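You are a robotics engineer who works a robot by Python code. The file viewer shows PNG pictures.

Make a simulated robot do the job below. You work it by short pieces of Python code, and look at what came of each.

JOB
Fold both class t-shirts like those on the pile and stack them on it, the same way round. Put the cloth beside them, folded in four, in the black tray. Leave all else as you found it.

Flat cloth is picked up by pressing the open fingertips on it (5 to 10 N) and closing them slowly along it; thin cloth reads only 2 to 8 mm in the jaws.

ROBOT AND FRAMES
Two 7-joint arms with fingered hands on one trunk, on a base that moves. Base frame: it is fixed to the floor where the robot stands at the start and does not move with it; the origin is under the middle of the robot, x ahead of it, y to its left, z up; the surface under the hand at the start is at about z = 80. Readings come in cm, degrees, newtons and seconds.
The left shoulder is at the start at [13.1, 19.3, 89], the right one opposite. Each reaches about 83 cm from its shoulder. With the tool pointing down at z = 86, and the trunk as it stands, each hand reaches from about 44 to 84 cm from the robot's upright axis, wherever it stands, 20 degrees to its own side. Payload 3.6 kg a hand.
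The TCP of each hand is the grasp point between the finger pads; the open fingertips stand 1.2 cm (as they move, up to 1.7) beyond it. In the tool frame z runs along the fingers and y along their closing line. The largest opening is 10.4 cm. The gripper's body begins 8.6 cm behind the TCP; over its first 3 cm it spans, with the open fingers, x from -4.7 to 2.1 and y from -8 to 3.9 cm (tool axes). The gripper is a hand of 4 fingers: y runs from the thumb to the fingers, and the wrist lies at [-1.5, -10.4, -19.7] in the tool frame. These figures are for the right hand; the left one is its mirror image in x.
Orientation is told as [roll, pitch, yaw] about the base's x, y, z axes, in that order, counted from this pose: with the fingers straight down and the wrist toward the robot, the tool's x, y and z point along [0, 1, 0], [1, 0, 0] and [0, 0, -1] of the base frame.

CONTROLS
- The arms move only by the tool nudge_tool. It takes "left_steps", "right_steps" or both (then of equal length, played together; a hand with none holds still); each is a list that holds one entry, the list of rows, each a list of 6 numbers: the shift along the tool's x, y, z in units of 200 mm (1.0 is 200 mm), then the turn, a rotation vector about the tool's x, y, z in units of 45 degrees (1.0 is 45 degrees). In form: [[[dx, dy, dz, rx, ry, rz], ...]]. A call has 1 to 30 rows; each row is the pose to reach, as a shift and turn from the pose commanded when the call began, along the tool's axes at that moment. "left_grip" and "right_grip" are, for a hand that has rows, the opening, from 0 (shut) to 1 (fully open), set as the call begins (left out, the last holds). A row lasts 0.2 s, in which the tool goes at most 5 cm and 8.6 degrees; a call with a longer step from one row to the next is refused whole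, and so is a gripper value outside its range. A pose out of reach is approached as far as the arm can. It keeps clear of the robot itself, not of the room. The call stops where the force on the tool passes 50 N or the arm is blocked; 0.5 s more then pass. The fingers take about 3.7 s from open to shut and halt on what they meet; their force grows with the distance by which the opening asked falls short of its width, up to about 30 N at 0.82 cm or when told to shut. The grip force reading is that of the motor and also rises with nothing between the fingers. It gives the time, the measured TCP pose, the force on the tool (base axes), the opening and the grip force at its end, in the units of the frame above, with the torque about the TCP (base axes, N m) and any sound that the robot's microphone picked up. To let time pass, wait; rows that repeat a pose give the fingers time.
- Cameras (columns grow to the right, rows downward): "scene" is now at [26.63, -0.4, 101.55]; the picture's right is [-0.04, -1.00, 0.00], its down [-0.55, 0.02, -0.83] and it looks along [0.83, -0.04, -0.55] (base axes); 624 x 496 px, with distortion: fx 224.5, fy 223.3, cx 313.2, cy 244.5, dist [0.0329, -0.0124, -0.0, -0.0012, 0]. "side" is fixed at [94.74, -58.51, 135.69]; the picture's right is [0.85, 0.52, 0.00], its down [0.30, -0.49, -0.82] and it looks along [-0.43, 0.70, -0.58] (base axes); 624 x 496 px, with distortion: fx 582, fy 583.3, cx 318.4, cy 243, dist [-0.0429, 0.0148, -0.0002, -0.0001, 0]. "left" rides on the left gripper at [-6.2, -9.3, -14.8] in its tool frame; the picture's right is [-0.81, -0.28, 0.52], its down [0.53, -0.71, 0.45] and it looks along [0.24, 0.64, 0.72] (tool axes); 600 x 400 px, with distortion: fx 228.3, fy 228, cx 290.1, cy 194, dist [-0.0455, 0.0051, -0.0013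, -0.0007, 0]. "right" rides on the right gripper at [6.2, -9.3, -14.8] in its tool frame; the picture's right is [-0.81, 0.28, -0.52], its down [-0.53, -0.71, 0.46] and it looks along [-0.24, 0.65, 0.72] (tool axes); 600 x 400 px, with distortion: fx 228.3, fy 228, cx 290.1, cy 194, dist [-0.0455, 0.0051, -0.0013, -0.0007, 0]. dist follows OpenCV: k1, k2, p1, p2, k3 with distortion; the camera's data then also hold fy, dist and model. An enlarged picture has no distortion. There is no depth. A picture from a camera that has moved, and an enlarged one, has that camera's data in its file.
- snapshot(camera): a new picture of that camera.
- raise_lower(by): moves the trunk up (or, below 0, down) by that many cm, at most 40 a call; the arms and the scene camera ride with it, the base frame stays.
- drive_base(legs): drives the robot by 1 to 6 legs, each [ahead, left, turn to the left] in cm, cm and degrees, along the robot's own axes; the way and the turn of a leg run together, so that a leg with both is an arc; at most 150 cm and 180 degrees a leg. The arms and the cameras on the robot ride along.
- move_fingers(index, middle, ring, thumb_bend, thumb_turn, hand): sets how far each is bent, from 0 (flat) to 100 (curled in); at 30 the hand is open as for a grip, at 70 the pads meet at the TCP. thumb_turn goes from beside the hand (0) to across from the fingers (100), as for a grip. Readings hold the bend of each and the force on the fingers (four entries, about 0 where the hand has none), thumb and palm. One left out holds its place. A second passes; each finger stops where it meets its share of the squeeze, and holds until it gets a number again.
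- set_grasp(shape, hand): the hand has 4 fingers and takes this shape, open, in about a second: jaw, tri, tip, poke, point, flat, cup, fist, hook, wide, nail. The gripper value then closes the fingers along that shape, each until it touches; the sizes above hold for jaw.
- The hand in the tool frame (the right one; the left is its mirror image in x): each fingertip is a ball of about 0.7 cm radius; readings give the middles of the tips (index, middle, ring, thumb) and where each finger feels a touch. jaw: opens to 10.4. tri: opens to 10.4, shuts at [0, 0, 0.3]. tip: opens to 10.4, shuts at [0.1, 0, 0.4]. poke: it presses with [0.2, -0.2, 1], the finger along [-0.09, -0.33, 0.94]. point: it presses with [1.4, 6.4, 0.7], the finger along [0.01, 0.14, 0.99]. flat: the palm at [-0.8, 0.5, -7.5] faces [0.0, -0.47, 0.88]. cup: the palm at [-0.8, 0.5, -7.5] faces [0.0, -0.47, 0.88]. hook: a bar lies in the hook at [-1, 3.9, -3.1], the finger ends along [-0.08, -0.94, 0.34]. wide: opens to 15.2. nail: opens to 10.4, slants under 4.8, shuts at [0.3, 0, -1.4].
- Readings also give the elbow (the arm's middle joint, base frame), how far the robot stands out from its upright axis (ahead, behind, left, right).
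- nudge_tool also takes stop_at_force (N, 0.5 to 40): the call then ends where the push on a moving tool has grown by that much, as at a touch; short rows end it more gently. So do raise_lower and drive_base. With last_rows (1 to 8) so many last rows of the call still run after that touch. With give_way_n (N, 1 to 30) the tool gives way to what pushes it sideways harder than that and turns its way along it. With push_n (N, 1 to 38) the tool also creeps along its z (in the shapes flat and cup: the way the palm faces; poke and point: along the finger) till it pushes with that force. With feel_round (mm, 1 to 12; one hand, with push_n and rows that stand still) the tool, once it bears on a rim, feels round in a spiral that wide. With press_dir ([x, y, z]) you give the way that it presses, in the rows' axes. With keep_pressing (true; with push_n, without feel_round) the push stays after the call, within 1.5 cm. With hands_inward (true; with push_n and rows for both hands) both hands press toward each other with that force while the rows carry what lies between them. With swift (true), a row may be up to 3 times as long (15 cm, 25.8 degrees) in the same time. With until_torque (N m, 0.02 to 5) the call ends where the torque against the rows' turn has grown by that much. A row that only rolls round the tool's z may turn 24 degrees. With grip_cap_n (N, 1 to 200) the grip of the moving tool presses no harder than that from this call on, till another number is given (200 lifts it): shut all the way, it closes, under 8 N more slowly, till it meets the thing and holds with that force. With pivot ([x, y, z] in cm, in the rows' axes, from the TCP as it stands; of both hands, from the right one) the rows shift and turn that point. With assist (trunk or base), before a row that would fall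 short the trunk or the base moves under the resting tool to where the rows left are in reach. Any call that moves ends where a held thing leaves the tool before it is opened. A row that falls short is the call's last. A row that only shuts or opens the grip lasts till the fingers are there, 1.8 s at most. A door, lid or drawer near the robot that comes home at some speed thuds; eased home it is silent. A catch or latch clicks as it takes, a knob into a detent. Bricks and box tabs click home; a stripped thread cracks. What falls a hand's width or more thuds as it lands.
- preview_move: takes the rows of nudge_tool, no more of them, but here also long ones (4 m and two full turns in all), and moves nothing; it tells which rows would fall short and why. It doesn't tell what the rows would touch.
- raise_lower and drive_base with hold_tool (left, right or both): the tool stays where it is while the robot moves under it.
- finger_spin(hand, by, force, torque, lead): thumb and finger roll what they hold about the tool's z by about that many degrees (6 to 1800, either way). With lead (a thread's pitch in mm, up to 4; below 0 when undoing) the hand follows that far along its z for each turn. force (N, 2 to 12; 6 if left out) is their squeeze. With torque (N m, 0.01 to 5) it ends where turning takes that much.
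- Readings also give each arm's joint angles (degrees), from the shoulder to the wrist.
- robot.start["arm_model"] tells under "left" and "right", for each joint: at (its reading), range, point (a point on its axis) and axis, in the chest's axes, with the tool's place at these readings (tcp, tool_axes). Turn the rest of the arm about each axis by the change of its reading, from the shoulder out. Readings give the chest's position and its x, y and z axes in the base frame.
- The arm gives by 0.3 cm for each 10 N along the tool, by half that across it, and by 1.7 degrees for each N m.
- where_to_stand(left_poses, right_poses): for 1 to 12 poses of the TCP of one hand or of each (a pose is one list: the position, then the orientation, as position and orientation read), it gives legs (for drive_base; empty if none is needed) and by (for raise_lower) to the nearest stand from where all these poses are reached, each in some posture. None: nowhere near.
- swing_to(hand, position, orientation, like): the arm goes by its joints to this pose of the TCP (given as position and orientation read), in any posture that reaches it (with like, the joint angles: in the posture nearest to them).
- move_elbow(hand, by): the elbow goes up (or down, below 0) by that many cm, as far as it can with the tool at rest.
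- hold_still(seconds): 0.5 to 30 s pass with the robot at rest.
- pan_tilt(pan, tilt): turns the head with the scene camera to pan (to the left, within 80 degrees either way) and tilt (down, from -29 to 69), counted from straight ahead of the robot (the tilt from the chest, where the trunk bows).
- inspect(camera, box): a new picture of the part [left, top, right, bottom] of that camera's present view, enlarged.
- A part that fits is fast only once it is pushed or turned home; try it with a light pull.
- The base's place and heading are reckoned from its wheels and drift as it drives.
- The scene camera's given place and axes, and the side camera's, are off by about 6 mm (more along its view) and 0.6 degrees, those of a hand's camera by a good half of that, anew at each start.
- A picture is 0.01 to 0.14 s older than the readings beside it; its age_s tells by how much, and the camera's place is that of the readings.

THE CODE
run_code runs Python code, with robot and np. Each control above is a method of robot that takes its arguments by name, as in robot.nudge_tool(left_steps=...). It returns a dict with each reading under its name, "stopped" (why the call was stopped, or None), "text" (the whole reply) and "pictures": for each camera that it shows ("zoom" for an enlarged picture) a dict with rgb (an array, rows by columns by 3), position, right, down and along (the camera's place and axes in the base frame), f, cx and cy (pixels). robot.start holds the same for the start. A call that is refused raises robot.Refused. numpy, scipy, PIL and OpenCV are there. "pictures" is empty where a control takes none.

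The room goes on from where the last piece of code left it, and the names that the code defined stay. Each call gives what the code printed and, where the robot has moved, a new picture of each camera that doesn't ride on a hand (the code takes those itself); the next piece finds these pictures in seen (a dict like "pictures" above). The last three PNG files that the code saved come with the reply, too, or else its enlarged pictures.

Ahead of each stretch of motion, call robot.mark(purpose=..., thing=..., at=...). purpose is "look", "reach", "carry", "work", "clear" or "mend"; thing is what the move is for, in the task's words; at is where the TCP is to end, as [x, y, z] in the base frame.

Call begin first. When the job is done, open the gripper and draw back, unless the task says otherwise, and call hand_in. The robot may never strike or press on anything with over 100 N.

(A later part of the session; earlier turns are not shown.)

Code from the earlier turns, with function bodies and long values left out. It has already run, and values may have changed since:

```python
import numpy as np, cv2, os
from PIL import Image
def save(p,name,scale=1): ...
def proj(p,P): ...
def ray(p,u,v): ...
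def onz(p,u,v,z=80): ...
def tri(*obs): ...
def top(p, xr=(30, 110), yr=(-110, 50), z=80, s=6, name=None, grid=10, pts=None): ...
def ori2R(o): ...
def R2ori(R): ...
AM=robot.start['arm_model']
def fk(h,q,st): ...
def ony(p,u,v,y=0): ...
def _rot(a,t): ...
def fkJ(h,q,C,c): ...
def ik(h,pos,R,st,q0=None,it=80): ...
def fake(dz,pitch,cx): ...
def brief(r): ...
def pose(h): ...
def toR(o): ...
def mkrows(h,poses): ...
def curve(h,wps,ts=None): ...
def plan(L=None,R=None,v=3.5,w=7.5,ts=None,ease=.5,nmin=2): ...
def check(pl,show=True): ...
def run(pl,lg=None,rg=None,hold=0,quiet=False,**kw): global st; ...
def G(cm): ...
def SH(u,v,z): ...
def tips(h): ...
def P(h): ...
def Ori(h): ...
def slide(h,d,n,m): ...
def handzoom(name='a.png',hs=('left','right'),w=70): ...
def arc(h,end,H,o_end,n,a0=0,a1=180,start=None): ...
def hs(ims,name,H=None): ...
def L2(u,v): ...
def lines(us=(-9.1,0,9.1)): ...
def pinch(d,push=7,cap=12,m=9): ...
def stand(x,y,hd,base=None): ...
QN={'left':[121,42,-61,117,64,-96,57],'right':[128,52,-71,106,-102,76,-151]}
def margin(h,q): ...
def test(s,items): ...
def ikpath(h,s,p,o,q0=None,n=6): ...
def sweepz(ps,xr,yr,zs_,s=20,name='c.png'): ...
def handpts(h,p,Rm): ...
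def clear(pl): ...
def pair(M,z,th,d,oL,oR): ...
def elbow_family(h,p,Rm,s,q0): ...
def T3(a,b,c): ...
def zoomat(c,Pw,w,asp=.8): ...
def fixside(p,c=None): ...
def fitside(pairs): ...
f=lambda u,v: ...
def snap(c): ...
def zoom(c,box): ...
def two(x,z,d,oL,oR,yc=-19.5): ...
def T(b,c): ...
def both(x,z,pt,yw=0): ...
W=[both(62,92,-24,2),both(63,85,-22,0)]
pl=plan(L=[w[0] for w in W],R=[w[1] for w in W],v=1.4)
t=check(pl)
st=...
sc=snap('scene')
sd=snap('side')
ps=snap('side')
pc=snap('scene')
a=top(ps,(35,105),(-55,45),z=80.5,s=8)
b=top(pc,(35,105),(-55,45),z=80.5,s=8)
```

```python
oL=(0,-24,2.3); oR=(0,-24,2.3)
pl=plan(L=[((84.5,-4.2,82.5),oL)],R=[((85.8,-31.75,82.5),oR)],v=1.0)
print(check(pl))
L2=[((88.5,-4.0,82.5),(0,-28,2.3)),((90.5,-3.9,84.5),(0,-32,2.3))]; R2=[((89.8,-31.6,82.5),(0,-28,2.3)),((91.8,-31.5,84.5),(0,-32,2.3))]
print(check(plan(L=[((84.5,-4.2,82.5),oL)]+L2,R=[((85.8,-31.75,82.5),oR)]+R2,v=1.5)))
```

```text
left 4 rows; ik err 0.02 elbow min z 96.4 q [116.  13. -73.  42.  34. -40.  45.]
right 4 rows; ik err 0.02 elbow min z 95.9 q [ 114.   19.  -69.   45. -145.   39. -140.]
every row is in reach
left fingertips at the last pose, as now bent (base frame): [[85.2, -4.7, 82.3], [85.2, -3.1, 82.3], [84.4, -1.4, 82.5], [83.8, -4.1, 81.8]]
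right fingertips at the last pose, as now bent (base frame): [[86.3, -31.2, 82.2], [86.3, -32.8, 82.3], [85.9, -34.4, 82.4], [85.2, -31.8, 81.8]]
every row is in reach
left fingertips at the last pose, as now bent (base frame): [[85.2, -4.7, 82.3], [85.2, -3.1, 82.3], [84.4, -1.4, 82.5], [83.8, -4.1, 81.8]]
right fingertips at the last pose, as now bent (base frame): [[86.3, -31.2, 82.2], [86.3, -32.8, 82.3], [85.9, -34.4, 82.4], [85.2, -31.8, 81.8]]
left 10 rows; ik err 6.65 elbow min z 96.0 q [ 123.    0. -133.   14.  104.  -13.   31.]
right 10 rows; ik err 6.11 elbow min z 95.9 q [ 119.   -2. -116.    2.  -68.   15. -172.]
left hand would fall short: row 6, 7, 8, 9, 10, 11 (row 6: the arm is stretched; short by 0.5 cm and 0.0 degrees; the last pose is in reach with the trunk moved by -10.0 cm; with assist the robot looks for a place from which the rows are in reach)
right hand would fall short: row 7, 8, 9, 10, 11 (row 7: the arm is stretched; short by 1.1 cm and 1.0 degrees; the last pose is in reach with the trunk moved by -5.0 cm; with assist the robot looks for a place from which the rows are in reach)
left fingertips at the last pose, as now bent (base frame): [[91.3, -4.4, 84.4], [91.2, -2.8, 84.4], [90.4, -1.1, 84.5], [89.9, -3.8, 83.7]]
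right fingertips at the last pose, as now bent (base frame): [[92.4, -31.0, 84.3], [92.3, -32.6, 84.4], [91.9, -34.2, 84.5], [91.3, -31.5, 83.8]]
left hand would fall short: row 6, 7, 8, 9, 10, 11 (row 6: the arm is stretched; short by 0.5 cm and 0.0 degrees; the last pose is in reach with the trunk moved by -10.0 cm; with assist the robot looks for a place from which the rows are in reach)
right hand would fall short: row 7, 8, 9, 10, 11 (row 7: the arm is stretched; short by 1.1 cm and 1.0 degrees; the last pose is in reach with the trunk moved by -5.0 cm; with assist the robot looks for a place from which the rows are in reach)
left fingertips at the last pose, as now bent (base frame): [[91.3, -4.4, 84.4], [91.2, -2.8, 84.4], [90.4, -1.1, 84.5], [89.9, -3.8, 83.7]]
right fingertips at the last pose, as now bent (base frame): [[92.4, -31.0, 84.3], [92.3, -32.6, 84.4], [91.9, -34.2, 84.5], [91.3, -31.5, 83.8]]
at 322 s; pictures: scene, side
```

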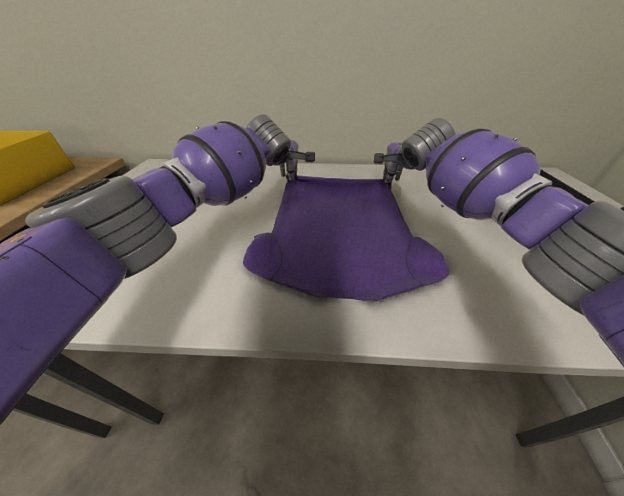

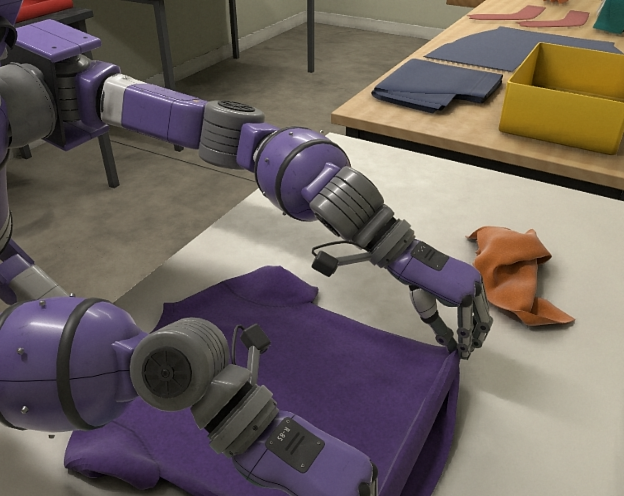

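```python
print(st.keys()); print(st.get('robot stands out'))
def oy(yaw,pitch=0,roll=0):
    # yaw about z after a pitch/roll in the hand's own heading
    return ori2R((roll,pitch,yaw))
items=[('right',(55,-1,81.8),(0,0,-88)),('right',(55,-10,90),(0,10,-88)),('right',(55,-22,83),(0,22,-88)),
('left',(85,-4,81.8),(0,0,-88)),('left',(85,-18,83),(0,22,-88)),
('right',(57,-39,81.8),(0,0,-88)),('right',(56,-16,83),(0,-25,-88)),('left',(86,-34,81.8),(0,0,-88)),('left',(86,-20,83),(0,-25,-88))]
for (x,y,hd) in [(20,-20,3),(18,-10,-10),(16,-5,-20),(14,0,-30),(18,0,-20),(14,-5,-20),(12,5,-35),(20,-10,-20),(20,-5,0)]:
    r=test(stand(x,y,hd),items)
    print((x,y,hd),[(a,b) for a,b,c in r])
```

```text
dict_keys(['stopped', 'text', 'clock', 'left_position', 'left_orientation', 'left_ft_force', 'left_moment', 'left_opening', 'left_grasp_force', 'left_shape', 'left_bend', 'left_finger forces', 'left_fingertips', 'left_joint angles', 'left_elbow', 'right_position', 'right_orientation', 'right_ft_force', 'right_moment', 'right_opening', 'right_grasp_force', 'right_shape', 'right_bend', 'right_finger forces', 'right_fingertips', 'right_joint angles', 'right_elbow', 'trunk travel left (down, up)', 'robot x, y, heading', 'stands out', 'chest position', 'chest axes', 'head pan, tilt', 'pictures'])
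None
(20, -20, 3) [(np.float64(2.2), 0), (np.float64(0.0), 5), (np.float64(0.0), 6), (np.float64(0.0), 27), (np.float64(0.0), 18), (np.float64(0.0), 1), (np.float64(0.2), 0), (np.float64(6.0), 18), (np.float64(0.0), 34)]
(18, -10, -10) [(np.float64(1.0), 0), (np.float64(0.0), 3), (np.float64(0.0), 2), (np.float64(0.0), 33), (np.float64(0.0), 21), (np.float64(0.0), 1), (np.float64(0.0), 0), (np.float64(6.6), 22), (np.float64(0.0), 44)]
(16, -5, -20) [(np.float64(1.8), 0), (np.float64(0.0), 1), (np.float64(0.0), 0), (np.float64(0.0), 35), (np.float64(0.0), 20), (np.float64(0.0), 0), (np.float64(0.0), 0), (np.float64(19.3), 0), (np.float64(0.0), 51)]
(14, 0, -30) [(np.float64(2.9), 0), (np.float64(0.0), 0), (np.float64(0.0), 0), (np.float64(0.0), 37), (np.float64(0.3), 13), (np.float64(0.0), 0), (np.float64(0.7), 0), (np.float64(28.6), 0), (np.float64(0.0), 49)]
(18, 0, -20) [(np.float64(0.0), 1), (np.float64(0.0), 1), (np.float64(0.0), 0), (np.float64(0.0), 38), (np.float64(0.3), 13), (np.float64(0.0), 0), (np.float64(0.0), 0), (np.float64(21.4), 4), (np.float64(0.0), 48)]
(14, -5, -20) [(np.float64(2.0), 0), (np.float64(0.0), 0), (np.float64(0.0), 0), (np.float64(0.0), 33), (np.float64(2.5), 0), (np.float64(0.0), 0), (np.float64(0.1), 0), (np.float64(10.4), 0), (np.float64(0.0), 39)]
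(12, 5, -35) [(np.float64(2.2), 0), (np.float64(0.0), 0), (np.float64(0.0), 3), (np.float64(0.0), 37), (np.float64(4.6), 26), (np.float64(0.0), 3), (np.float64(0.1), 0), (np.float64(18.2), 21), (np.float64(0.0), 38)]
(20, -10, -20) [(np.float64(5.1), 0), (np.float64(0.0), 1), (np.float64(0.0), 2), (np.float64(0.0), 36), (np.float64(0.0), 24), (np.float64(0.0), 0), (np.float64(2.4), 0), (np.float64(0.0), 31), (np.float64(0.0), 49)]
(20, -5, 0) [(np.float64(0.0), 4), (np.float64(0.0), 6), (np.float64(0.1), 0), (np.float64(0.0), 35), (np.float64(5.5), 0), (np.float64(0.0), 0), (np.float64(0.0), 2), (np.float64(7.4), 0), (np.float64(0.0), 19)]
at 322 s; pictures: none, as the robot has not moved
```

```python
print(AM['right']['range']); print(AM['left']['range']); print(QN); print(st['stands out'], st['trunk travel left (down, up)'])
def tq(s,h,p,o):
    q,e,Pp=ik(h,np.array(p,float),ori2R(o),s,QN[h]); return f"{h[0]} {p} {o} e{e:.1f} m{int(margin(h,q))} q{q.round(0).astype(int).tolist()} elb{Pp[3].round(0).tolist()}"
for S in [(14,-20,3),(18,-20,3),(20,-25,3)]:
    s=stand(*S); print(S)
    for it in [('left',(55,-1,81.8),(0,0,-88)),('left',(55,-22,83),(0,22,-88)),
               ('right',(85,-4,81.8),(0,0,60)),('right',(85,-18,83),(0,-20,60)),('right',(85,-4,81.8),(0,0,45)),('right',(85,-18,83),(0,-20,45)),
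               ('right',(57,-39,81.8),(0,0,-88)),('right',(56,-16,83),(0,-25,-88)),('right',(57,-39,81.8),(0,0,-65)),('right',(56,-16,83),(0,-25,-65)),('right',(57,-39,81.8),(0,0,60)),('right',(56,-16,83),(0,20,60)),
               ('left',(86,-34,81.8),(0,0,-88)),('left',(86,-34,81.8),(0,-10,-70)),('left',(86,-20,83),(0,-25,-70))]:
        print('  ',tq(s,*it))
```

```text
[[-66.0, 170.0], [-23.0, 147.0], [-147.0, 147.0], [2.0, 144.0], [-164.0, 164.0], [-115.0, 115.0], [-172.0, 172.0]]
[[-66.0, 170.0], [-23.0, 147.0], [-147.0, 147.0], [2.0, 144.0], [-164.0, 164.0], [-115.0, 115.0], [-172.0, 172.0]]
{'left': [121, 42, -61, 117, 64, -96, 57], 'right': [128, 52, -71, 106, -102, 76, -151]}
[87.0, 29.0, 32.0, 35.0] [-24.4, 29.3]
(14, -20, 3)
   l (55, -1, 81.8) (0, 0, -88) e0.0 m22 q[98, 67, -56, 122, 108, -73, -41] elb[35.0, 28.0, 96.0]
   l (55, -22, 83) (0, 22, -88) e0.0 m23 q[117, 17, -73, 111, 86, -92, 1] elb[53.0, 8.0, 97.0]
   r (85, -4, 81.8) (0, 0, 60) e19.7 m0 q[127, 15, -85, 51, -104, 52, -172] elb[56.0, -42.0, 102.0]
   r (85, -18, 83) (0, -20, 60) e0.0 m0 q[149, 15, -147, 66, -146, -26, -94] elb[54.0, -44.0, 111.0]
   r (85, -4, 81.8) (0, 0, 45) e3.9 m0 q[123, -2, -79, 41, -108, 55, -172] elb[56.0, -33.0, 100.0]
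   r (85, -18, 83) (0, -20, 45) e0.0 m0 q[118, 31, -81, 79, -105, 35, -172] elb[53.0, -51.0, 97.0]
   r (57, -39, 81.8) (0, 0, -88) e0.0 m0 q[143, 43, -108, 128, -89, 114, -7] elb[50.0, -56.0, 108.0]
   r (56, -16, 83) (0, -25, -88) e0.4 m0 q[153, -23, -125, 81, -58, 115, -5] elb[50.0, -23.0, 112.0]
   r (57, -39, 81.8) (0, 0, -65) e0.0 m1 q[141, 48, -105, 137, -103, 114, -27] elb[49.0, -59.0, 106.0]
   r (56, -16, 83) (0, -25, -65) e0.0 m0 q[152, -20, -118, 97, -75, 115, -9] elb[51.0, -24.0, 113.0]
   r (57, -39, 81.8) (0, 0, 60) e3.2 m0 q[170, 79, -136, 138, -96, 48, -172] elb[34.0, -68.0, 106.0]
   r (56, -16, 83) (0, 20, 60) e0.0 m25 q[125, 26, -81, 117, -98, 84, -146] elb[55.0, -48.0, 101.0]
   l (86, -34, 81.8) (0, 0, -88) e12.7 m0 q[129, -23, -73, 2, 115, -84, -89] elb[51.0, -13.0, 103.0]
   l (86, -34, 81.8) (0, -10, -70) e15.0 m0 q[131, -23, -59, 2, 112, -66, -87] elb[51.0, -13.0, 105.0]
   l (86, -20, 83) (0, -25, -70) e0.0 m33 q[112, 10, -56, 39, 109, -60, -63] elb[53.0, 5.0, 95.0]
(18, -20, 3)
   l (55, -1, 81.8) (0, 0, -88) e0.0 m13 q[95, 74, -55, 130, 109, -70, -40] elb[36.0, 30.0, 97.0]
   l (55, -22, 83) (0, 22, -88) e0.0 m22 q[116, 17, -73, 119, 85, -92, 9] elb[57.0, 8.0, 97.0]
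   r (85, -4, 81.8) (0, 0, 60) e13.5 m0 q[127, 13, -87, 58, -100, 53, -172] elb[60.0, -41.0, 102.0]
   r (85, -18, 83) (0, -20, 60) e14.8 m0 q[137, 47, -105, 90, -99, 24, -172] elb[53.0, -58.0, 105.0]
   r (85, -4, 81.8) (0, 0, 45) e0.0 m3 q[122, 1, -79, 54, -108, 59, -168] elb[60.0, -34.0, 99.0]
   r (85, -18, 83) (0, -20, 45) e0.0 m9 q[112, 36, -75, 91, -117, 41, -163] elb[56.0, -53.0, 95.0]
   r (57, -39, 81.8) (0, 0, -88) e0.0 m1 q[145, 43, -109, 136, -85, 114, 1] elb[54.0, -57.0, 108.0]
   r (56, -16, 83) (0, -25, -88) e0.2 m0 q[153, -23, -121, 88, -54, 115, 3] elb[54.0, -23.0, 112.0]
   r (57, -39, 81.8) (0, 0, -65) e0.3 m0 q[148, 46, -112, 144, -97, 110, -18] elb[52.0, -58.0, 109.0]
   r (56, -16, 83) (0, -25, -65) e0.0 m0 q[153, -22, -115, 102, -70, 115, -2] elb[54.0, -23.0, 113.0]
   r (57, -39, 81.8) (0, 0, 60) e2.9 m0 q[170, 85, -134, 144, -95, 53, -172] elb[35.0, -69.0, 104.0]
   r (56, -16, 83) (0, 20, 60) e0.0 m19 q[125, 26, -81, 125, -98, 85, -138] elb[59.0, -48.0, 101.0]
   l (86, -34, 81.8) (0, 0, -88) e13.3 m29 q[116, 6, -78, 67, 102, -66, -37] elb[58.0, 2.0, 96.0]
   l (86, -34, 81.8) (0, -10, -70) e0.0 m13 q[117, -10, -63, 31, 90, -59, -43] elb[58.0, -6.0, 98.0]
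   l (86, -20, 83) (0, -25, -70) e0.0 m42 q[107, 20, -59, 62, 105, -54, -50] elb[55.0, 10.0, 93.0]
(20, -25, 3)
   l (55, -1, 81.8) (0, 0, -88) e0.0 m13 q[92, 86, -54, 130, 117, -68, -52] elb[32.0, 26.0, 100.0]
   l (55, -22, 83) (0, 22, -88) e0.0 m15 q[115, 27, -70, 129, 88, -93, 9] elb[57.0, 8.0, 96.0]
   r (85, -4, 81.8) (0, 0, 60) e10.7 m0 q[138, 1, -114, 52, -73, 40, -172] elb[62.0, -40.0, 106.0]
   r (85, -18, 83) (0, -20, 60) e6.6 m0 q[138, 34, -113, 87, -89, 18, -172] elb[59.0, -57.0, 106.0]
   r (85, -4, 81.8) (0, 0, 45) e0.0 m7 q[122, -7, -80, 50, -110, 59, -164] elb[61.0, -35.0, 99.0]
   r (85, -18, 83) (0, -20, 45) e0.0 m20 q[113, 30, -76, 94, -126, 44, -152] elb[59.0, -55.0, 95.0]
   r (57, -39, 81.8) (0, 0, -88) e0.0 m4 q[145, 32, -108, 135, -78, 110, 11] elb[59.0, -56.0, 109.0]
   r (56, -16, 83) (0, -25, -88) e3.0 m0 q[151, -23, -114, 86, -55, 115, 8] elb[56.0, -28.0, 112.0]
   r (57, -39, 81.8) (0, 0, -65) e0.0 m0 q[143, 34, -105, 144, -90, 113, -5] elb[58.0, -57.0, 108.0]
   r (56, -16, 83) (0, -25, -65) e2.6 m0 q[152, -23, -110, 98, -70, 115, -2] elb[56.0, -28.0, 112.0]
   r (57, -39, 81.8) (0, 0, 60) e1.2 m0 q[170, 77, -136, 144, -91, 46, -172] elb[40.0, -73.0, 106.0]
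   r (56, -16, 83) (0, 20, 60) e0.0 m23 q[126, 15, -82, 121, -100, 86, -132] elb[62.0, -47.0, 101.0]
   l (86, -34, 81.8) (0, 0, -88) e0.7 m9 q[123, -13, -62, 18, 94, -77, -65] elb[59.0, -13.0, 101.0]
   l (86, -34, 81.8) (0, -10, -70) e0.0 m27 q[113, 5, -65, 55, 88, -59, -32] elb[60.0, -3.0, 95.0]
   l (86, -20, 83) (0, -25, -70) e0.0 m51 q[105, 29, -58, 70, 108, -55, -50] elb[55.0, 9.0, 92.0]
at 322 s; pictures: none, as the robot has not moved
```

```python
robot.mark(purpose='work',thing='purple t-shirt',at=[84.5,-4.2,82.5])
st=robot.drive_base(legs=[[18.5,-1.5,0]],hold_tool='both'); brief(st)
print(st['left_joint angles'],st['right_joint angles'],st['stands out'])
```

```text
{'clock': 326.4, 'stopped': None, 'robot x, y, heading': [19.12, -19.69, 2.7], 'chest position': [27.58, -19.65, 102.8]}
left pos [84.06, -4.03, 84.97] ori [0.3, -21.9, 2.5] F [-0.1, 0.3, 0.2] open 0.0 gf 11.8 ff [0.0, 0.1, 0.0, 0.0, 0.0, 0.1] elb [50.9, 20.2, 94.9]
right pos [85.52, -31.35, 85.03] ori [-0.1, -22.0, 2.1] F [0.0, 0.1, 0.7] open 0.0 gf 12.3 ff [0.0, 0.0, 0.0, 0.0, 0.0, 0.0] elb [53.9, -57.9, 94.3]
[109.1, 43.3, -71.4, 110.7, 26.5, -74.0, 67.0] [106.8, 45.3, -68.4, 111.1, -153.7, 73.7, -114.6] [69.0, 29.0, 46.0, 47.0]
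at 326 s; pictures: scene, side
```

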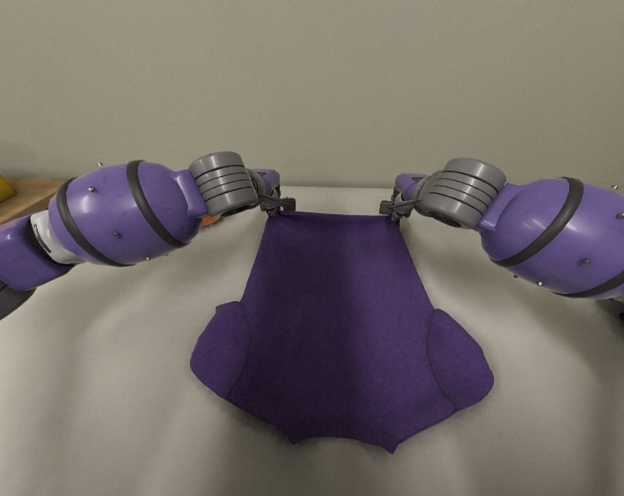

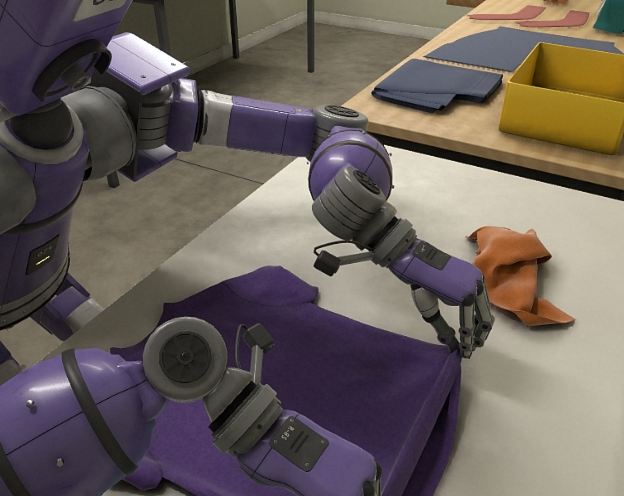

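```python
robot.mark(purpose='work',thing='purple t-shirt',at=[84.9,-3.9,82.5])
pl=plan(L=[((84.9,-3.85,82.5),(0,-22,2.5))],R=[((86.3,-31.4,82.5),(0,-22,2.3))],v=1.0)
run(pl,quiet=True)
robot.mark(purpose='clear',thing='purple t-shirt',at=[91,-3.6,87])
run({h:[pose(h)]*2 for h in ('left','right')},lg=G(2.5),rg=G(2.5),quiet=True)
print(st['left_opening'],st['right_opening'],tips('left').round(1).tolist())
pl=plan(L=[((88.5,-3.7,82.5),(0,-22,2.5)),((91,-3.6,83.6),(0,-22,2.5)),((91.5,-3.6,88),(0,-20,2.5))],R=[((89.9,-31.25,82.5),(0,-22,2.3)),((92.4,-31.1,83.6),(0,-22,2.3)),((92.9,-31.1,88),(0,-20,2.3))],v=1.6)
t=check(pl)
if t.startswith('every'): run(pl)
ps=snap('side'); pc=snap('scene')
a=top(ps,(35,100),(-50,15),z=80.5,s=12); b=top(pc,(35,100),(-50,15),z=80.5,s=12)
Image.fromarray(np.hstack([a,b])).save('b.png')
hs([snap('left'),snap('right')],'c.png',H=600)
```

```text
2.64 2.75 [[86.9, -4.3, 82.9], [86.8, -2.7, 82.9], [86.7, -1.1, 83.2], [83.0, -3.9, 81.5]]
left 9 rows; ik err 0.04 elbow min z 93.7 q [115.  35. -70.  89.  35. -67.  56.]
right 9 rows; ik err 0.04 elbow min z 93.2 q [ 114.   37.  -68.   90. -145.   67. -126.]
every row is in reach
left fingertips at the last pose, as now bent (base frame): [[93.5, -4.1, 88.3], [93.5, -2.4, 88.3], [93.3, -0.8, 88.6], [89.6, -3.7, 87.0]]
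right fingertips at the last pose, as now bent (base frame): [[94.9, -30.4, 88.3], [95.0, -32.1, 88.3], [94.9, -33.8, 88.7], [91.1, -31.2, 87.0]]
{'clock': 331.0, 'stopped': None, 'robot x, y, heading': [19.12, -19.69, 2.7], 'chest position': [27.61, -19.66, 102.76]}
left pos [91.46, -3.61, 87.94] ori [-0.4, -20.2, 2.7] F [0.0, 0.4, 0.2] open 2.64 gf 0.1 ff [0.0, 0.0, 0.0, 0.1, 0.0, 0.0] elb [54.11, 16.6, 96.8]
right pos [92.91, -31.09, 88.06] ori [0.1, -20.1, 2.4] F [0.2, 0.0, 0.5] open 2.75 gf 0.1 ff [0.1, 0.1, 0.0, 0.0, 0.1, 0.0] elb [57.2, -54.0, 96.6]
at 331 s; pictures: scene, side, b.png, c.png
```

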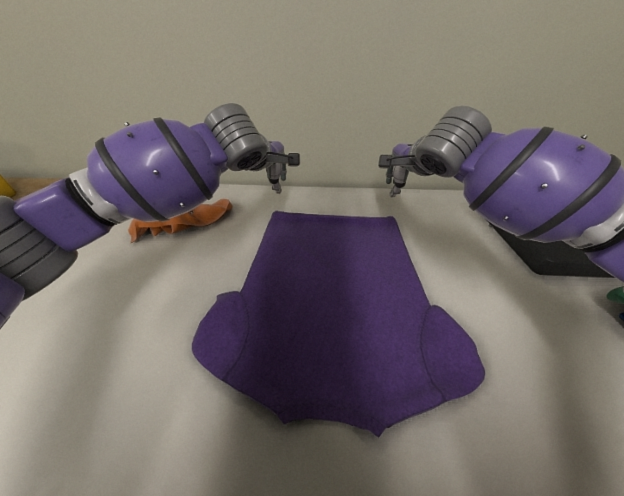

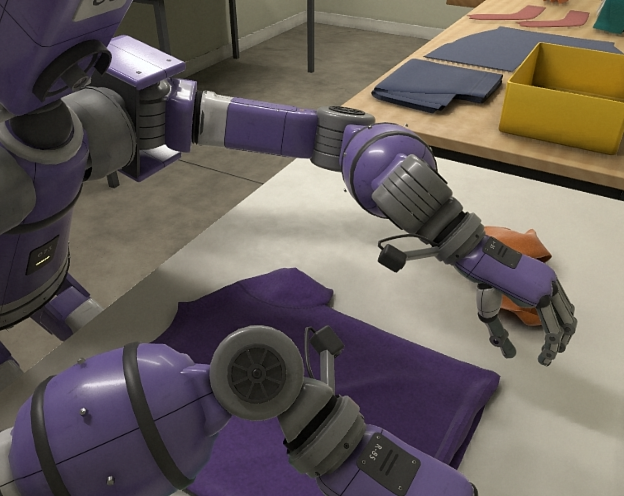

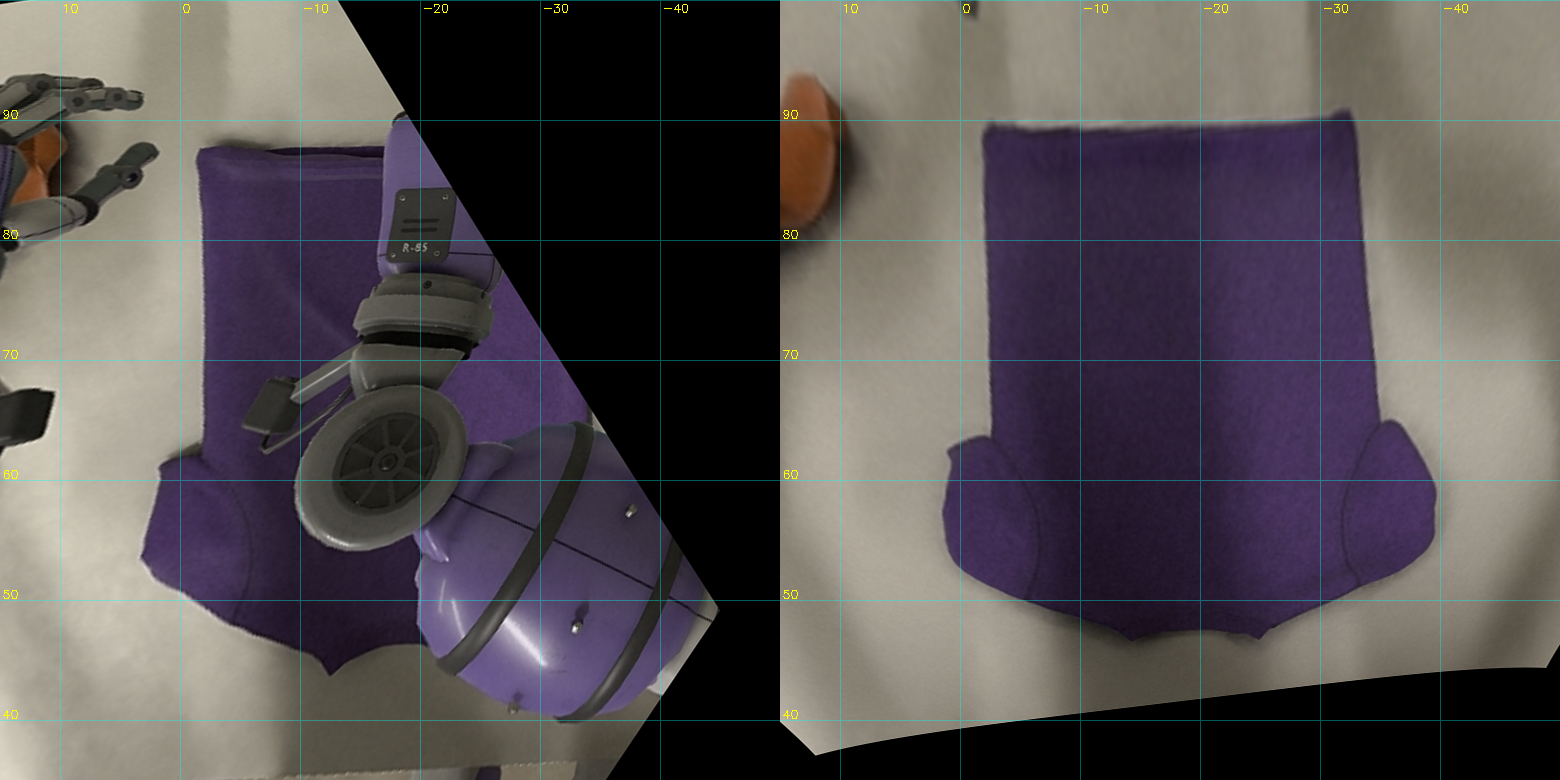

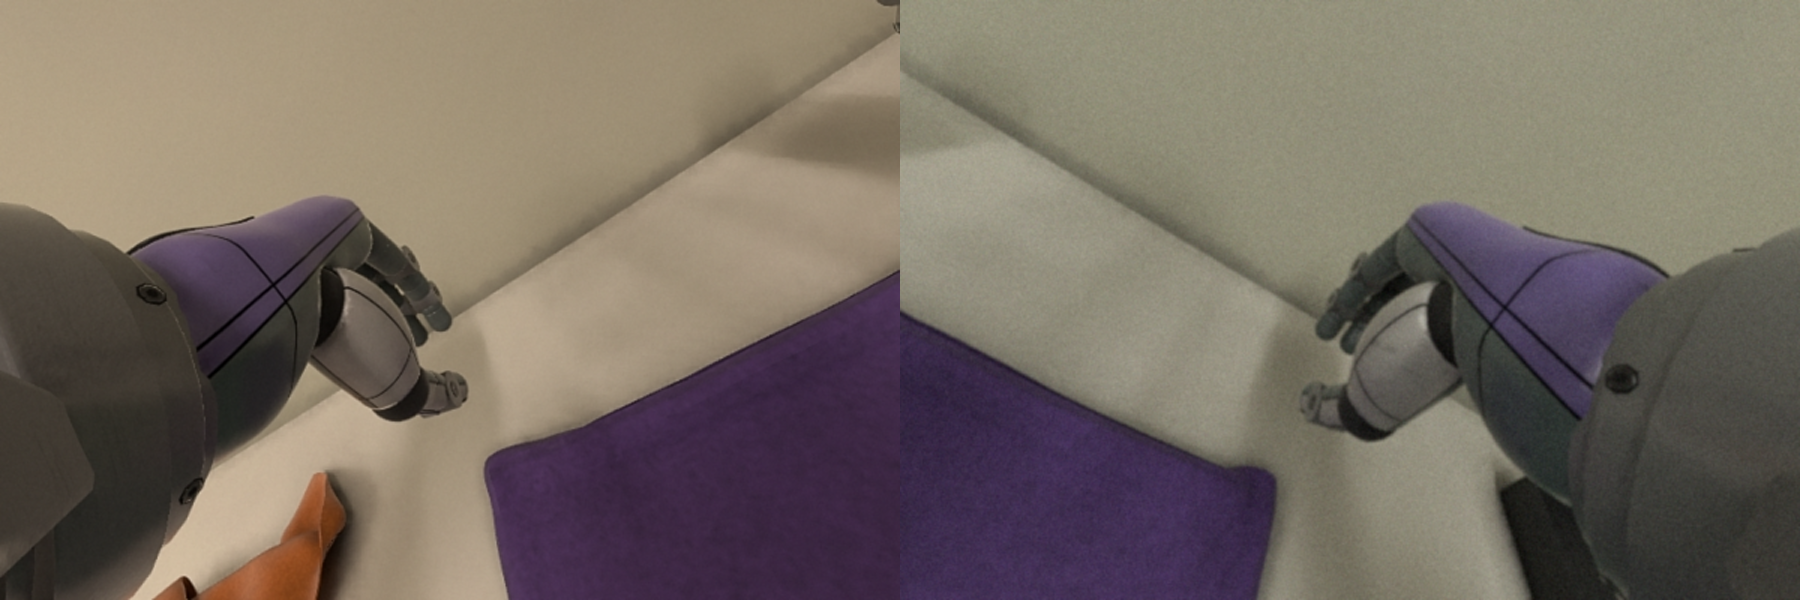

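```python
pL=snap('left'); pR=snap('right'); pc=snap('scene')
ims=[top(p,(40,96),(-46,8),z=80.8,s=11,grid=5) for p in (pL,pc,pR)]
Image.fromarray(np.hstack(ims)).save('b.png')
s=st
for it in [('right',(56,-1,81.8),(0,0,88)),('right',(56,-1,81.8),(0,0,75)),('right',(56,-18,83),(0,-15,88)),('right',(56,-18,83),(0,-15,75)),
           ('left',(86,-4,81.8),(0,0,-88)),('left',(86,-12,83),(0,22,-88)),
           ('left',(57,-38,81.8),(0,0,-88)),('left',(56,-20,83),(0,-15,-88)),
           ('right',(87,-31,81.8),(0,0,-88)),('right',(87,-23,83),(0,-15,-88)),('right',(87,-31,81.8),(0,0,-60)),('right',(87,-23,83),(0,-15,-60)),
           ('left',(87,-31,81.8),(0,-5,-75)),('left',(87,-23,83),(0,-15,-80)),('right',(57,-38,81.8),(0,0,50)),('right',(56,-20,83),(0,20,80))]:
    print('  ',tq(s,*it))
```

```text
r (56, -1, 81.8) (0, 0, 88) e0.0 m9 q[119, 10, -82, 112, -106, 63, -162] elb[61.0, -40.0, 97.0]
   r (56, -1, 81.8) (0, 0, 75) e0.0 m27 q[120, 9, -84, 116, -116, 67, -143] elb[61.0, -39.0, 98.0]
   r (56, -18, 83) (0, -15, 88) e0.7 m0 q[170, 36, -147, 137, -118, -7, -148] elb[52.0, -55.0, 118.0]
   r (56, -18, 83) (0, -15, 75) e0.0 m0 q[108, 55, -75, 144, -113, 48, -160] elb[51.0, -62.0, 96.0]
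   l (86, -4, 81.8) (0, 0, -88) e0.0 m25 q[120, 17, -63, 32, 101, -90, -77] elb[58.0, 8.0, 99.0]
   l (86, -12, 83) (0, 22, -88) e0.0 m20 q[127, -2, -72, 22, 87, -91, -67] elb[59.0, -2.0, 103.0]
   l (57, -38, 81.8) (0, 0, -88) e0.0 m26 q[111, 4, -76, 107, 73, -70, 9] elb[59.0, 0.0, 94.0]
   l (56, -20, 83) (0, -15, -88) e0.0 m10 q[98, 47, -62, 133, 89, -56, -12] elb[48.0, 22.0, 91.0]
   r (87, -31, 81.8) (0, 0, -88) e0.0 m1 q[126, 6, -86, 44, -124, 113, -58] elb[61.0, -37.0, 101.0]
   r (87, -23, 83) (0, -15, -88) e4.4 m0 q[134, -12, -119, 35, -102, 114, -57] elb[60.0, -28.0, 104.0]
   r (87, -31, 81.8) (0, 0, -60) e0.0 m7 q[123, 18, -82, 69, -132, 107, -74] elb[61.0, -44.0, 100.0]
   r (87, -23, 83) (0, -15, -60) e0.0 m1 q[123, -1, -86, 56, -144, 113, -71] elb[61.0, -34.0, 99.0]
   l (87, -31, 81.8) (0, -5, -75) e0.0 m11 q[121, -12, -62, 22, 93, -67, -52] elb[59.0, -8.0, 100.0]
   l (87, -23, 83) (0, -15, -80) e0.0 m29 q[115, 7, -59, 42, 103, -69, -59] elb[59.0, 3.0, 96.0]
   r (57, -38, 81.8) (0, 0, 50) e1.0 m0 q[123, 90, -86, 144, -93, 54, -172] elb[35.0, -70.0, 102.0]
   r (56, -20, 83) (0, 20, 80) e0.0 m11 q[124, 33, -79, 129, -92, 83, -161] elb[59.0, -52.0, 101.0]
at 331 s; pictures: b.png
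```

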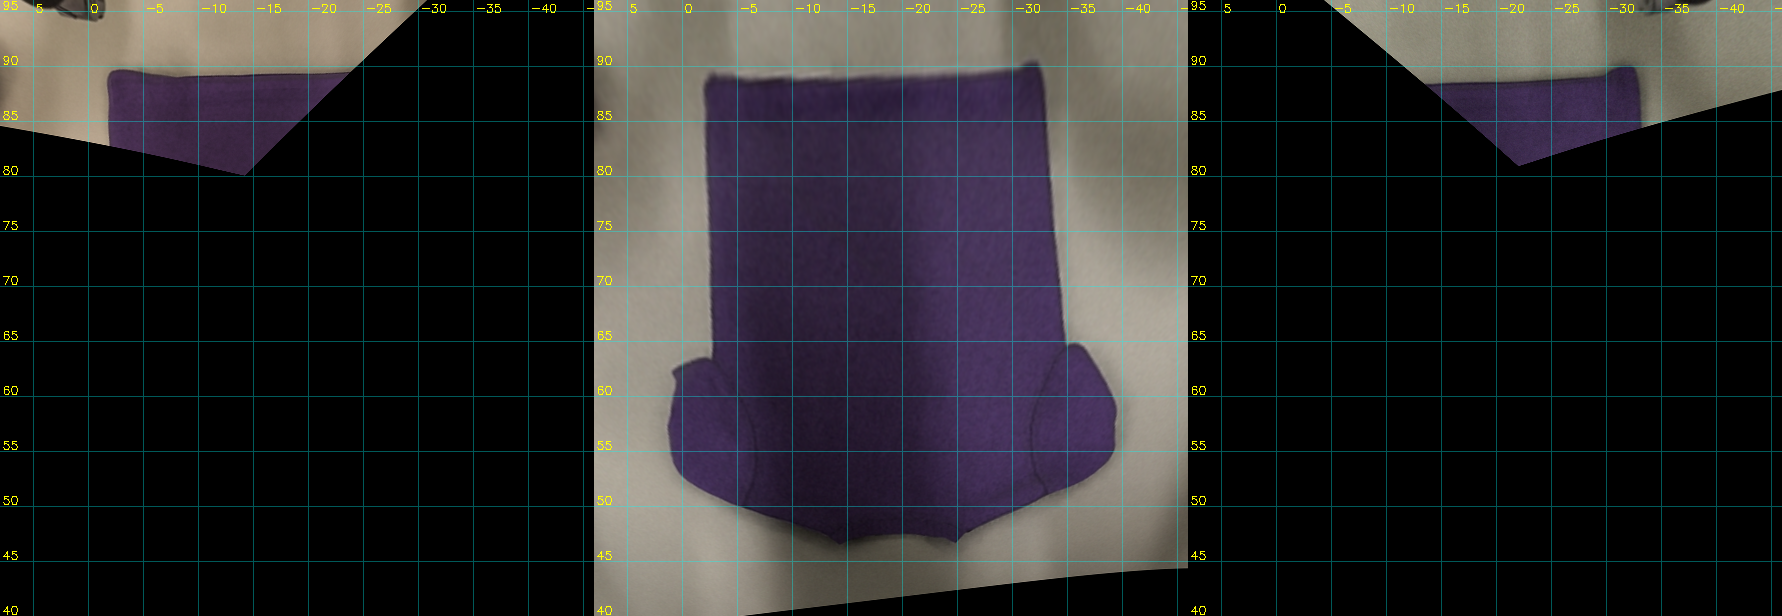

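```python
pl=plan(L=[((89,-3.6,88),(0,-10,-43)),((86.6,-3.7,85),(0,0,-88))],R=[((72,-16,91),(0,-8,38)),((55.3,-0.5,86),(0,0,74))])
t=check(pl); clear(pl)
if t.startswith('every'):
    robot.mark(purpose='reach',thing='purple t-shirt',at=[55.3,-0.5,86])
    run(pl,lg=G(2.8),rg=G(3.3))
    pL=snap('left'); pR=snap('right'); ps=snap('side')
    a=top(pL,(76,96),(-14,6),z=80.6,s=30,grid=2,pts=tips('left')); b=top(pR,(46,66),(-12,8),z=81,s=30,grid=2,pts=tips('right'))
    Image.fromarray(np.hstack([a,b])).save('b.png')
    hs([pL,pR],'c.png',H=600)
```

```text
left 18 rows; ik err 0.01 elbow min z 97.0 q [126.  14. -66.  22. 104. -93. -81.]
right 18 rows; ik err 0.05 elbow min z 96.8 q [ 119.    6.  -75.  116. -114.   76. -143.]
every row is in reach
left fingertips at the last pose, as now bent (base frame): [[86.1, -5.7, 84.6], [87.8, -5.6, 84.6], [89.4, -5.6, 84.9], [86.6, -1.6, 84.7]]
right fingertips at the last pose, as now bent (base frame): [[55.2, 1.4, 85.6], [56.9, 1.1, 85.6], [58.5, 0.6, 86.0], [54.7, -2.5, 85.7]]
arm-arm clearance -0.0 (17, 7, 2)
{'clock': 335.2, 'stopped': None, 'robot x, y, heading': [19.13, -19.69, 2.7], 'chest position': [27.61, -19.67, 102.81]}
left pos [86.66, -3.73, 85.03] ori [-0.3, -0.2, -88.2] F [-0.4, 0.4, -0.1] open 2.79 gf 0.0 ff [0.0, 0.0, 0.0, 0.0, 0.1, 0.0] elb [59.2, 4.4, 102.7]
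right pos [55.3, -0.58, 85.98] ori [0.1, 0.2, 73.9] F [0.2, 0.0, 0.2] open 3.45 gf 0.1 ff [0.0, 0.0, 0.0, 0.1, 0.0, 0.1] elb [61.3, -37.8, 97.8]
at 335 s; pictures: scene, side, b.png, c.png
```

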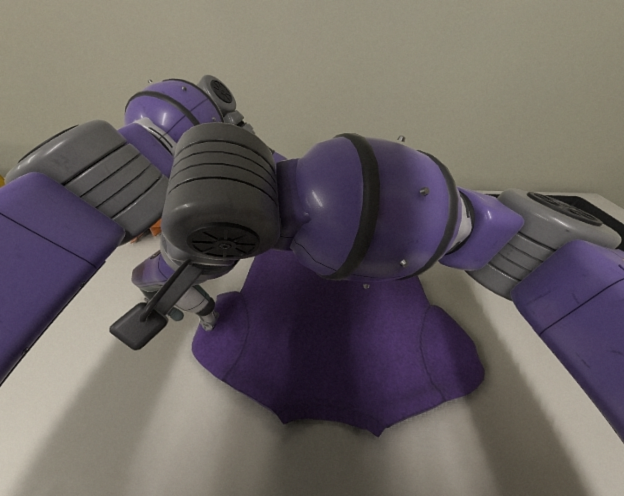

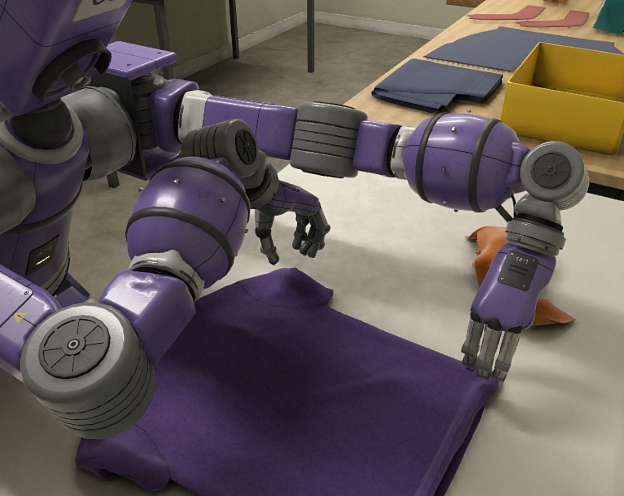

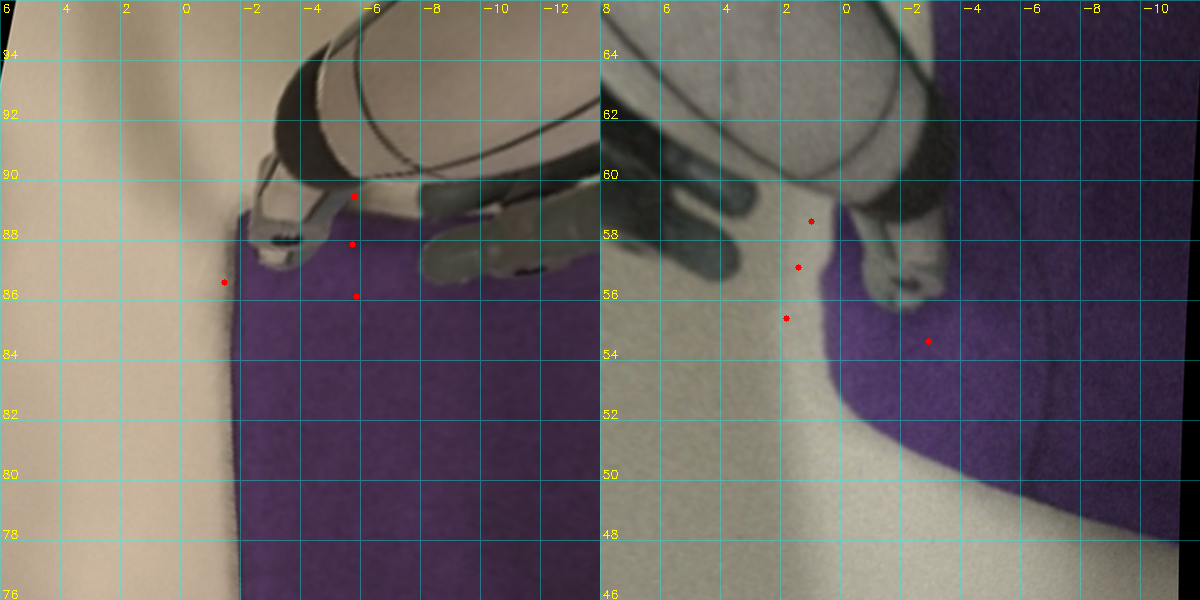

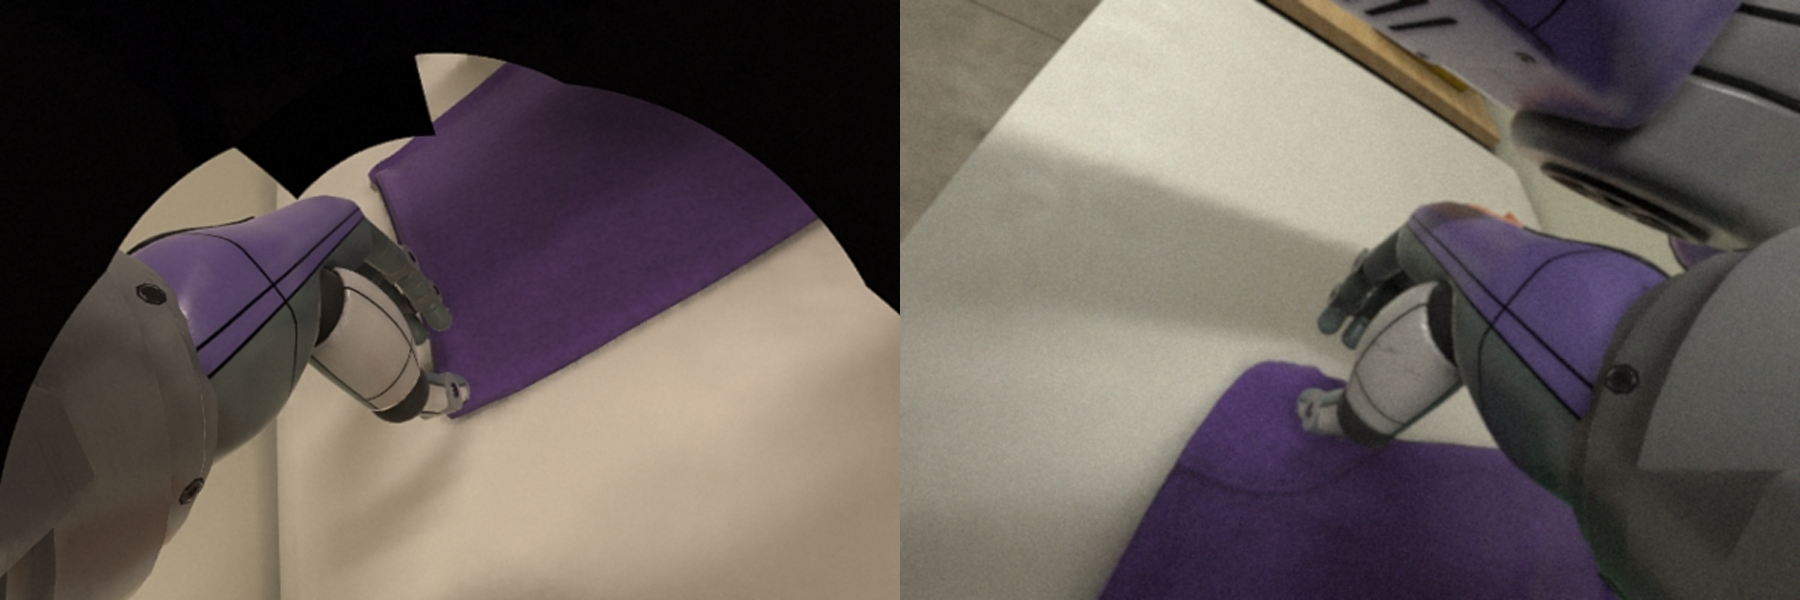

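```python
robot.mark(purpose='reach',thing='purple t-shirt',at=[55.3,-0.8,82.0])
pl=plan(L=[((86.2,-3.9,81.8),(3,0,-88))],R=[((55.3,-0.8,82.1),(0,0,74))],v=1.2); clear(pl)
run(pl,quiet=True)
pinch({'left':1.2,'right':-1.3})
handzoom('a.png')
```

```text
arm-arm clearance 0.4 (0, 7, 2)
left down [86.13 -3.94 81.32] [-0.9, 1.0, 6.8] [[85.8, -6.0, 80.9], [87.3, -6.0, 81.1], [88.9, -6.0, 81.3], [86.1, -1.7, 81.1]]
right down [55.22 -0.78 81.27] [0.6, 0.0, 6.3] [[55.3, 1.6, 80.8], [57.0, 1.2, 80.8], [58.5, 0.8, 81.2], [54.6, -3.2, 81.1]]
{'clock': 340.1, 'stopped': None, 'robot x, y, heading': [19.12, -19.69, 2.7], 'chest position': [27.52, -19.68, 102.8]}
left pos [86.19, -5.09, 81.38] ori [3.4, 0.0, -88.0] F [-1.3, 0.7, 6.8] open 0.0 gf 12.5 ff [0.0, 0.0, 0.0, 0.0, 0.1, 0.0] elb [57.7, 9.6, 98.3]
right pos [54.84, -1.93, 81.41] ori [0.0, -0.1, 74.4] F [0.1, 0.3, 7.6] open 0.0 gf 11.6 ff [0.1, 0.0, 0.0, 0.0, 0.0, 0.0] elb [60.8, -39.8, 95.0]
left [[-0.7, 0.03, 0.43], [1.19, 0.09, 0.45], [2.72, 0.0, -0.01], [0.05, -0.61, 0.3]]
right [[0.55, 0.37, 0.41], [-1.09, 0.4, 0.52], [-2.84, 0.02, -0.09], [-0.09, -1.03, 0.42]]
at 340 s; pictures: scene, side, a.png
```

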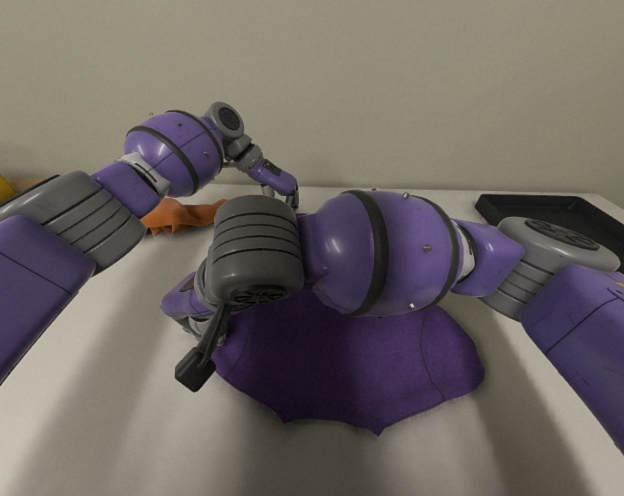

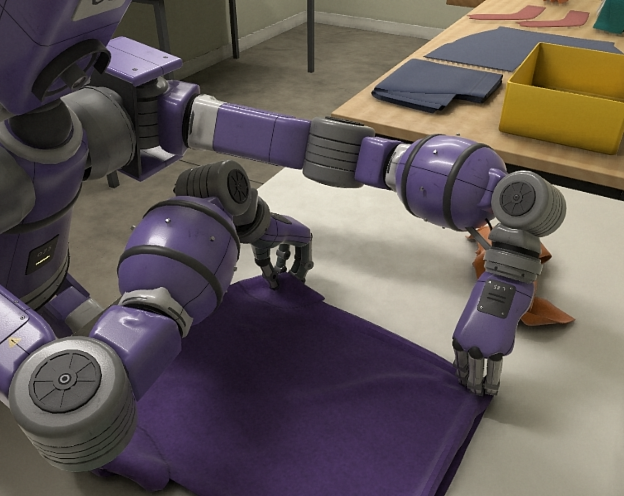

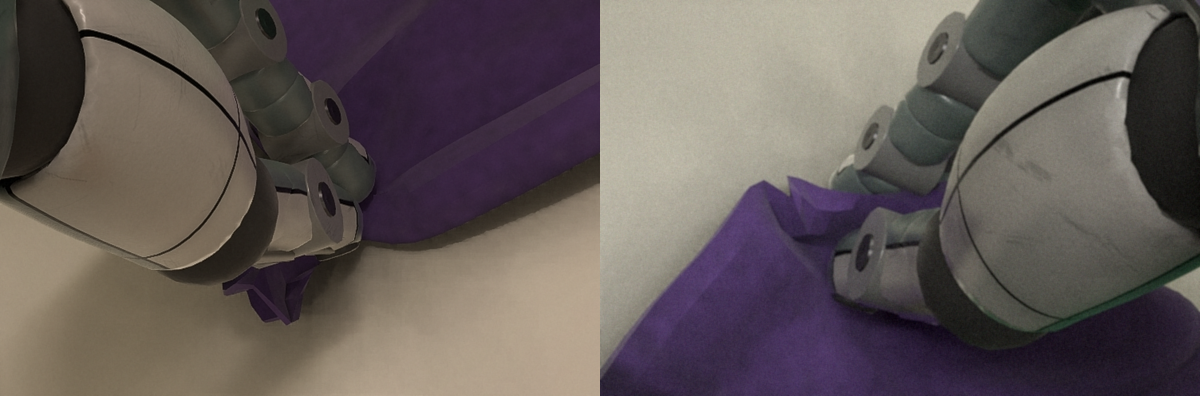

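```python
n=10
AL=arc('left',(86.5,-11.4,82.8),3.0,(13,18,-88),n); AR=arc('right',(55.5,-17.5,83.2),6.2,(0,-8,74),n)
pl={'left':AL,'right':AR}; t=check(pl); clear(pl)
if t.startswith('every'):
    robot.mark(purpose='work',thing='purple t-shirt',at=[55.5,-17.5,83.2])
    run({'left':AL[:5],'right':AR[:5]})
    hs([snap('left'),snap('right')],'c.png',H=600)
    save(zoomat('side',(70,-8,83),170),'a.png')
```

```text
left 10 rows; ik err 0.02 elbow min z 98.9 q [124.  15. -75.  56.  88. -79. -58.]
right 10 rows; ik err 0.0 elbow min z 93.7 q [ 105.   46.  -67.  143. -112.   64. -157.]
every row is in reach
left fingertips at the last pose, as now bent (base frame): [[86.0, -11.3, 81.8], [87.9, -11.4, 82.1], [89.2, -11.4, 82.9], [86.6, -10.7, 82.2]]
right fingertips at the last pose, as now bent (base frame): [[55.1, -17.0, 82.5], [56.7, -17.4, 82.4], [58.2, -18.4, 82.8], [55.3, -18.6, 82.3]]
arm-arm clearance 4.3 (0, 7, 2)
{'clock': 341.6, 'stopped': None, 'robot x, y, heading': [19.12, -19.69, 2.7], 'chest position': [27.61, -19.66, 102.79]}
left pos [86.39, -8.18, 84.71] ori [8.0, 9.2, -88.5] F [-0.4, -0.2, 0.4] open 0.0 gf 12.1 ff [0.1, 0.1, 0.0, 0.1, 0.1, 0.0] elb [58.2, 8.6, 100.5]
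right pos [55.2, -9.8, 88.19] ori [0.0, -4.0, 74.2] F [0.5, 0.3, 0.3] open 0.0 gf 12.4 ff [0.0, 0.0, 0.0, 0.0, 0.0, 0.0] elb [59.8, -48.2, 97.8]
at 342 s; pictures: scene, side, c.png, a.png
```

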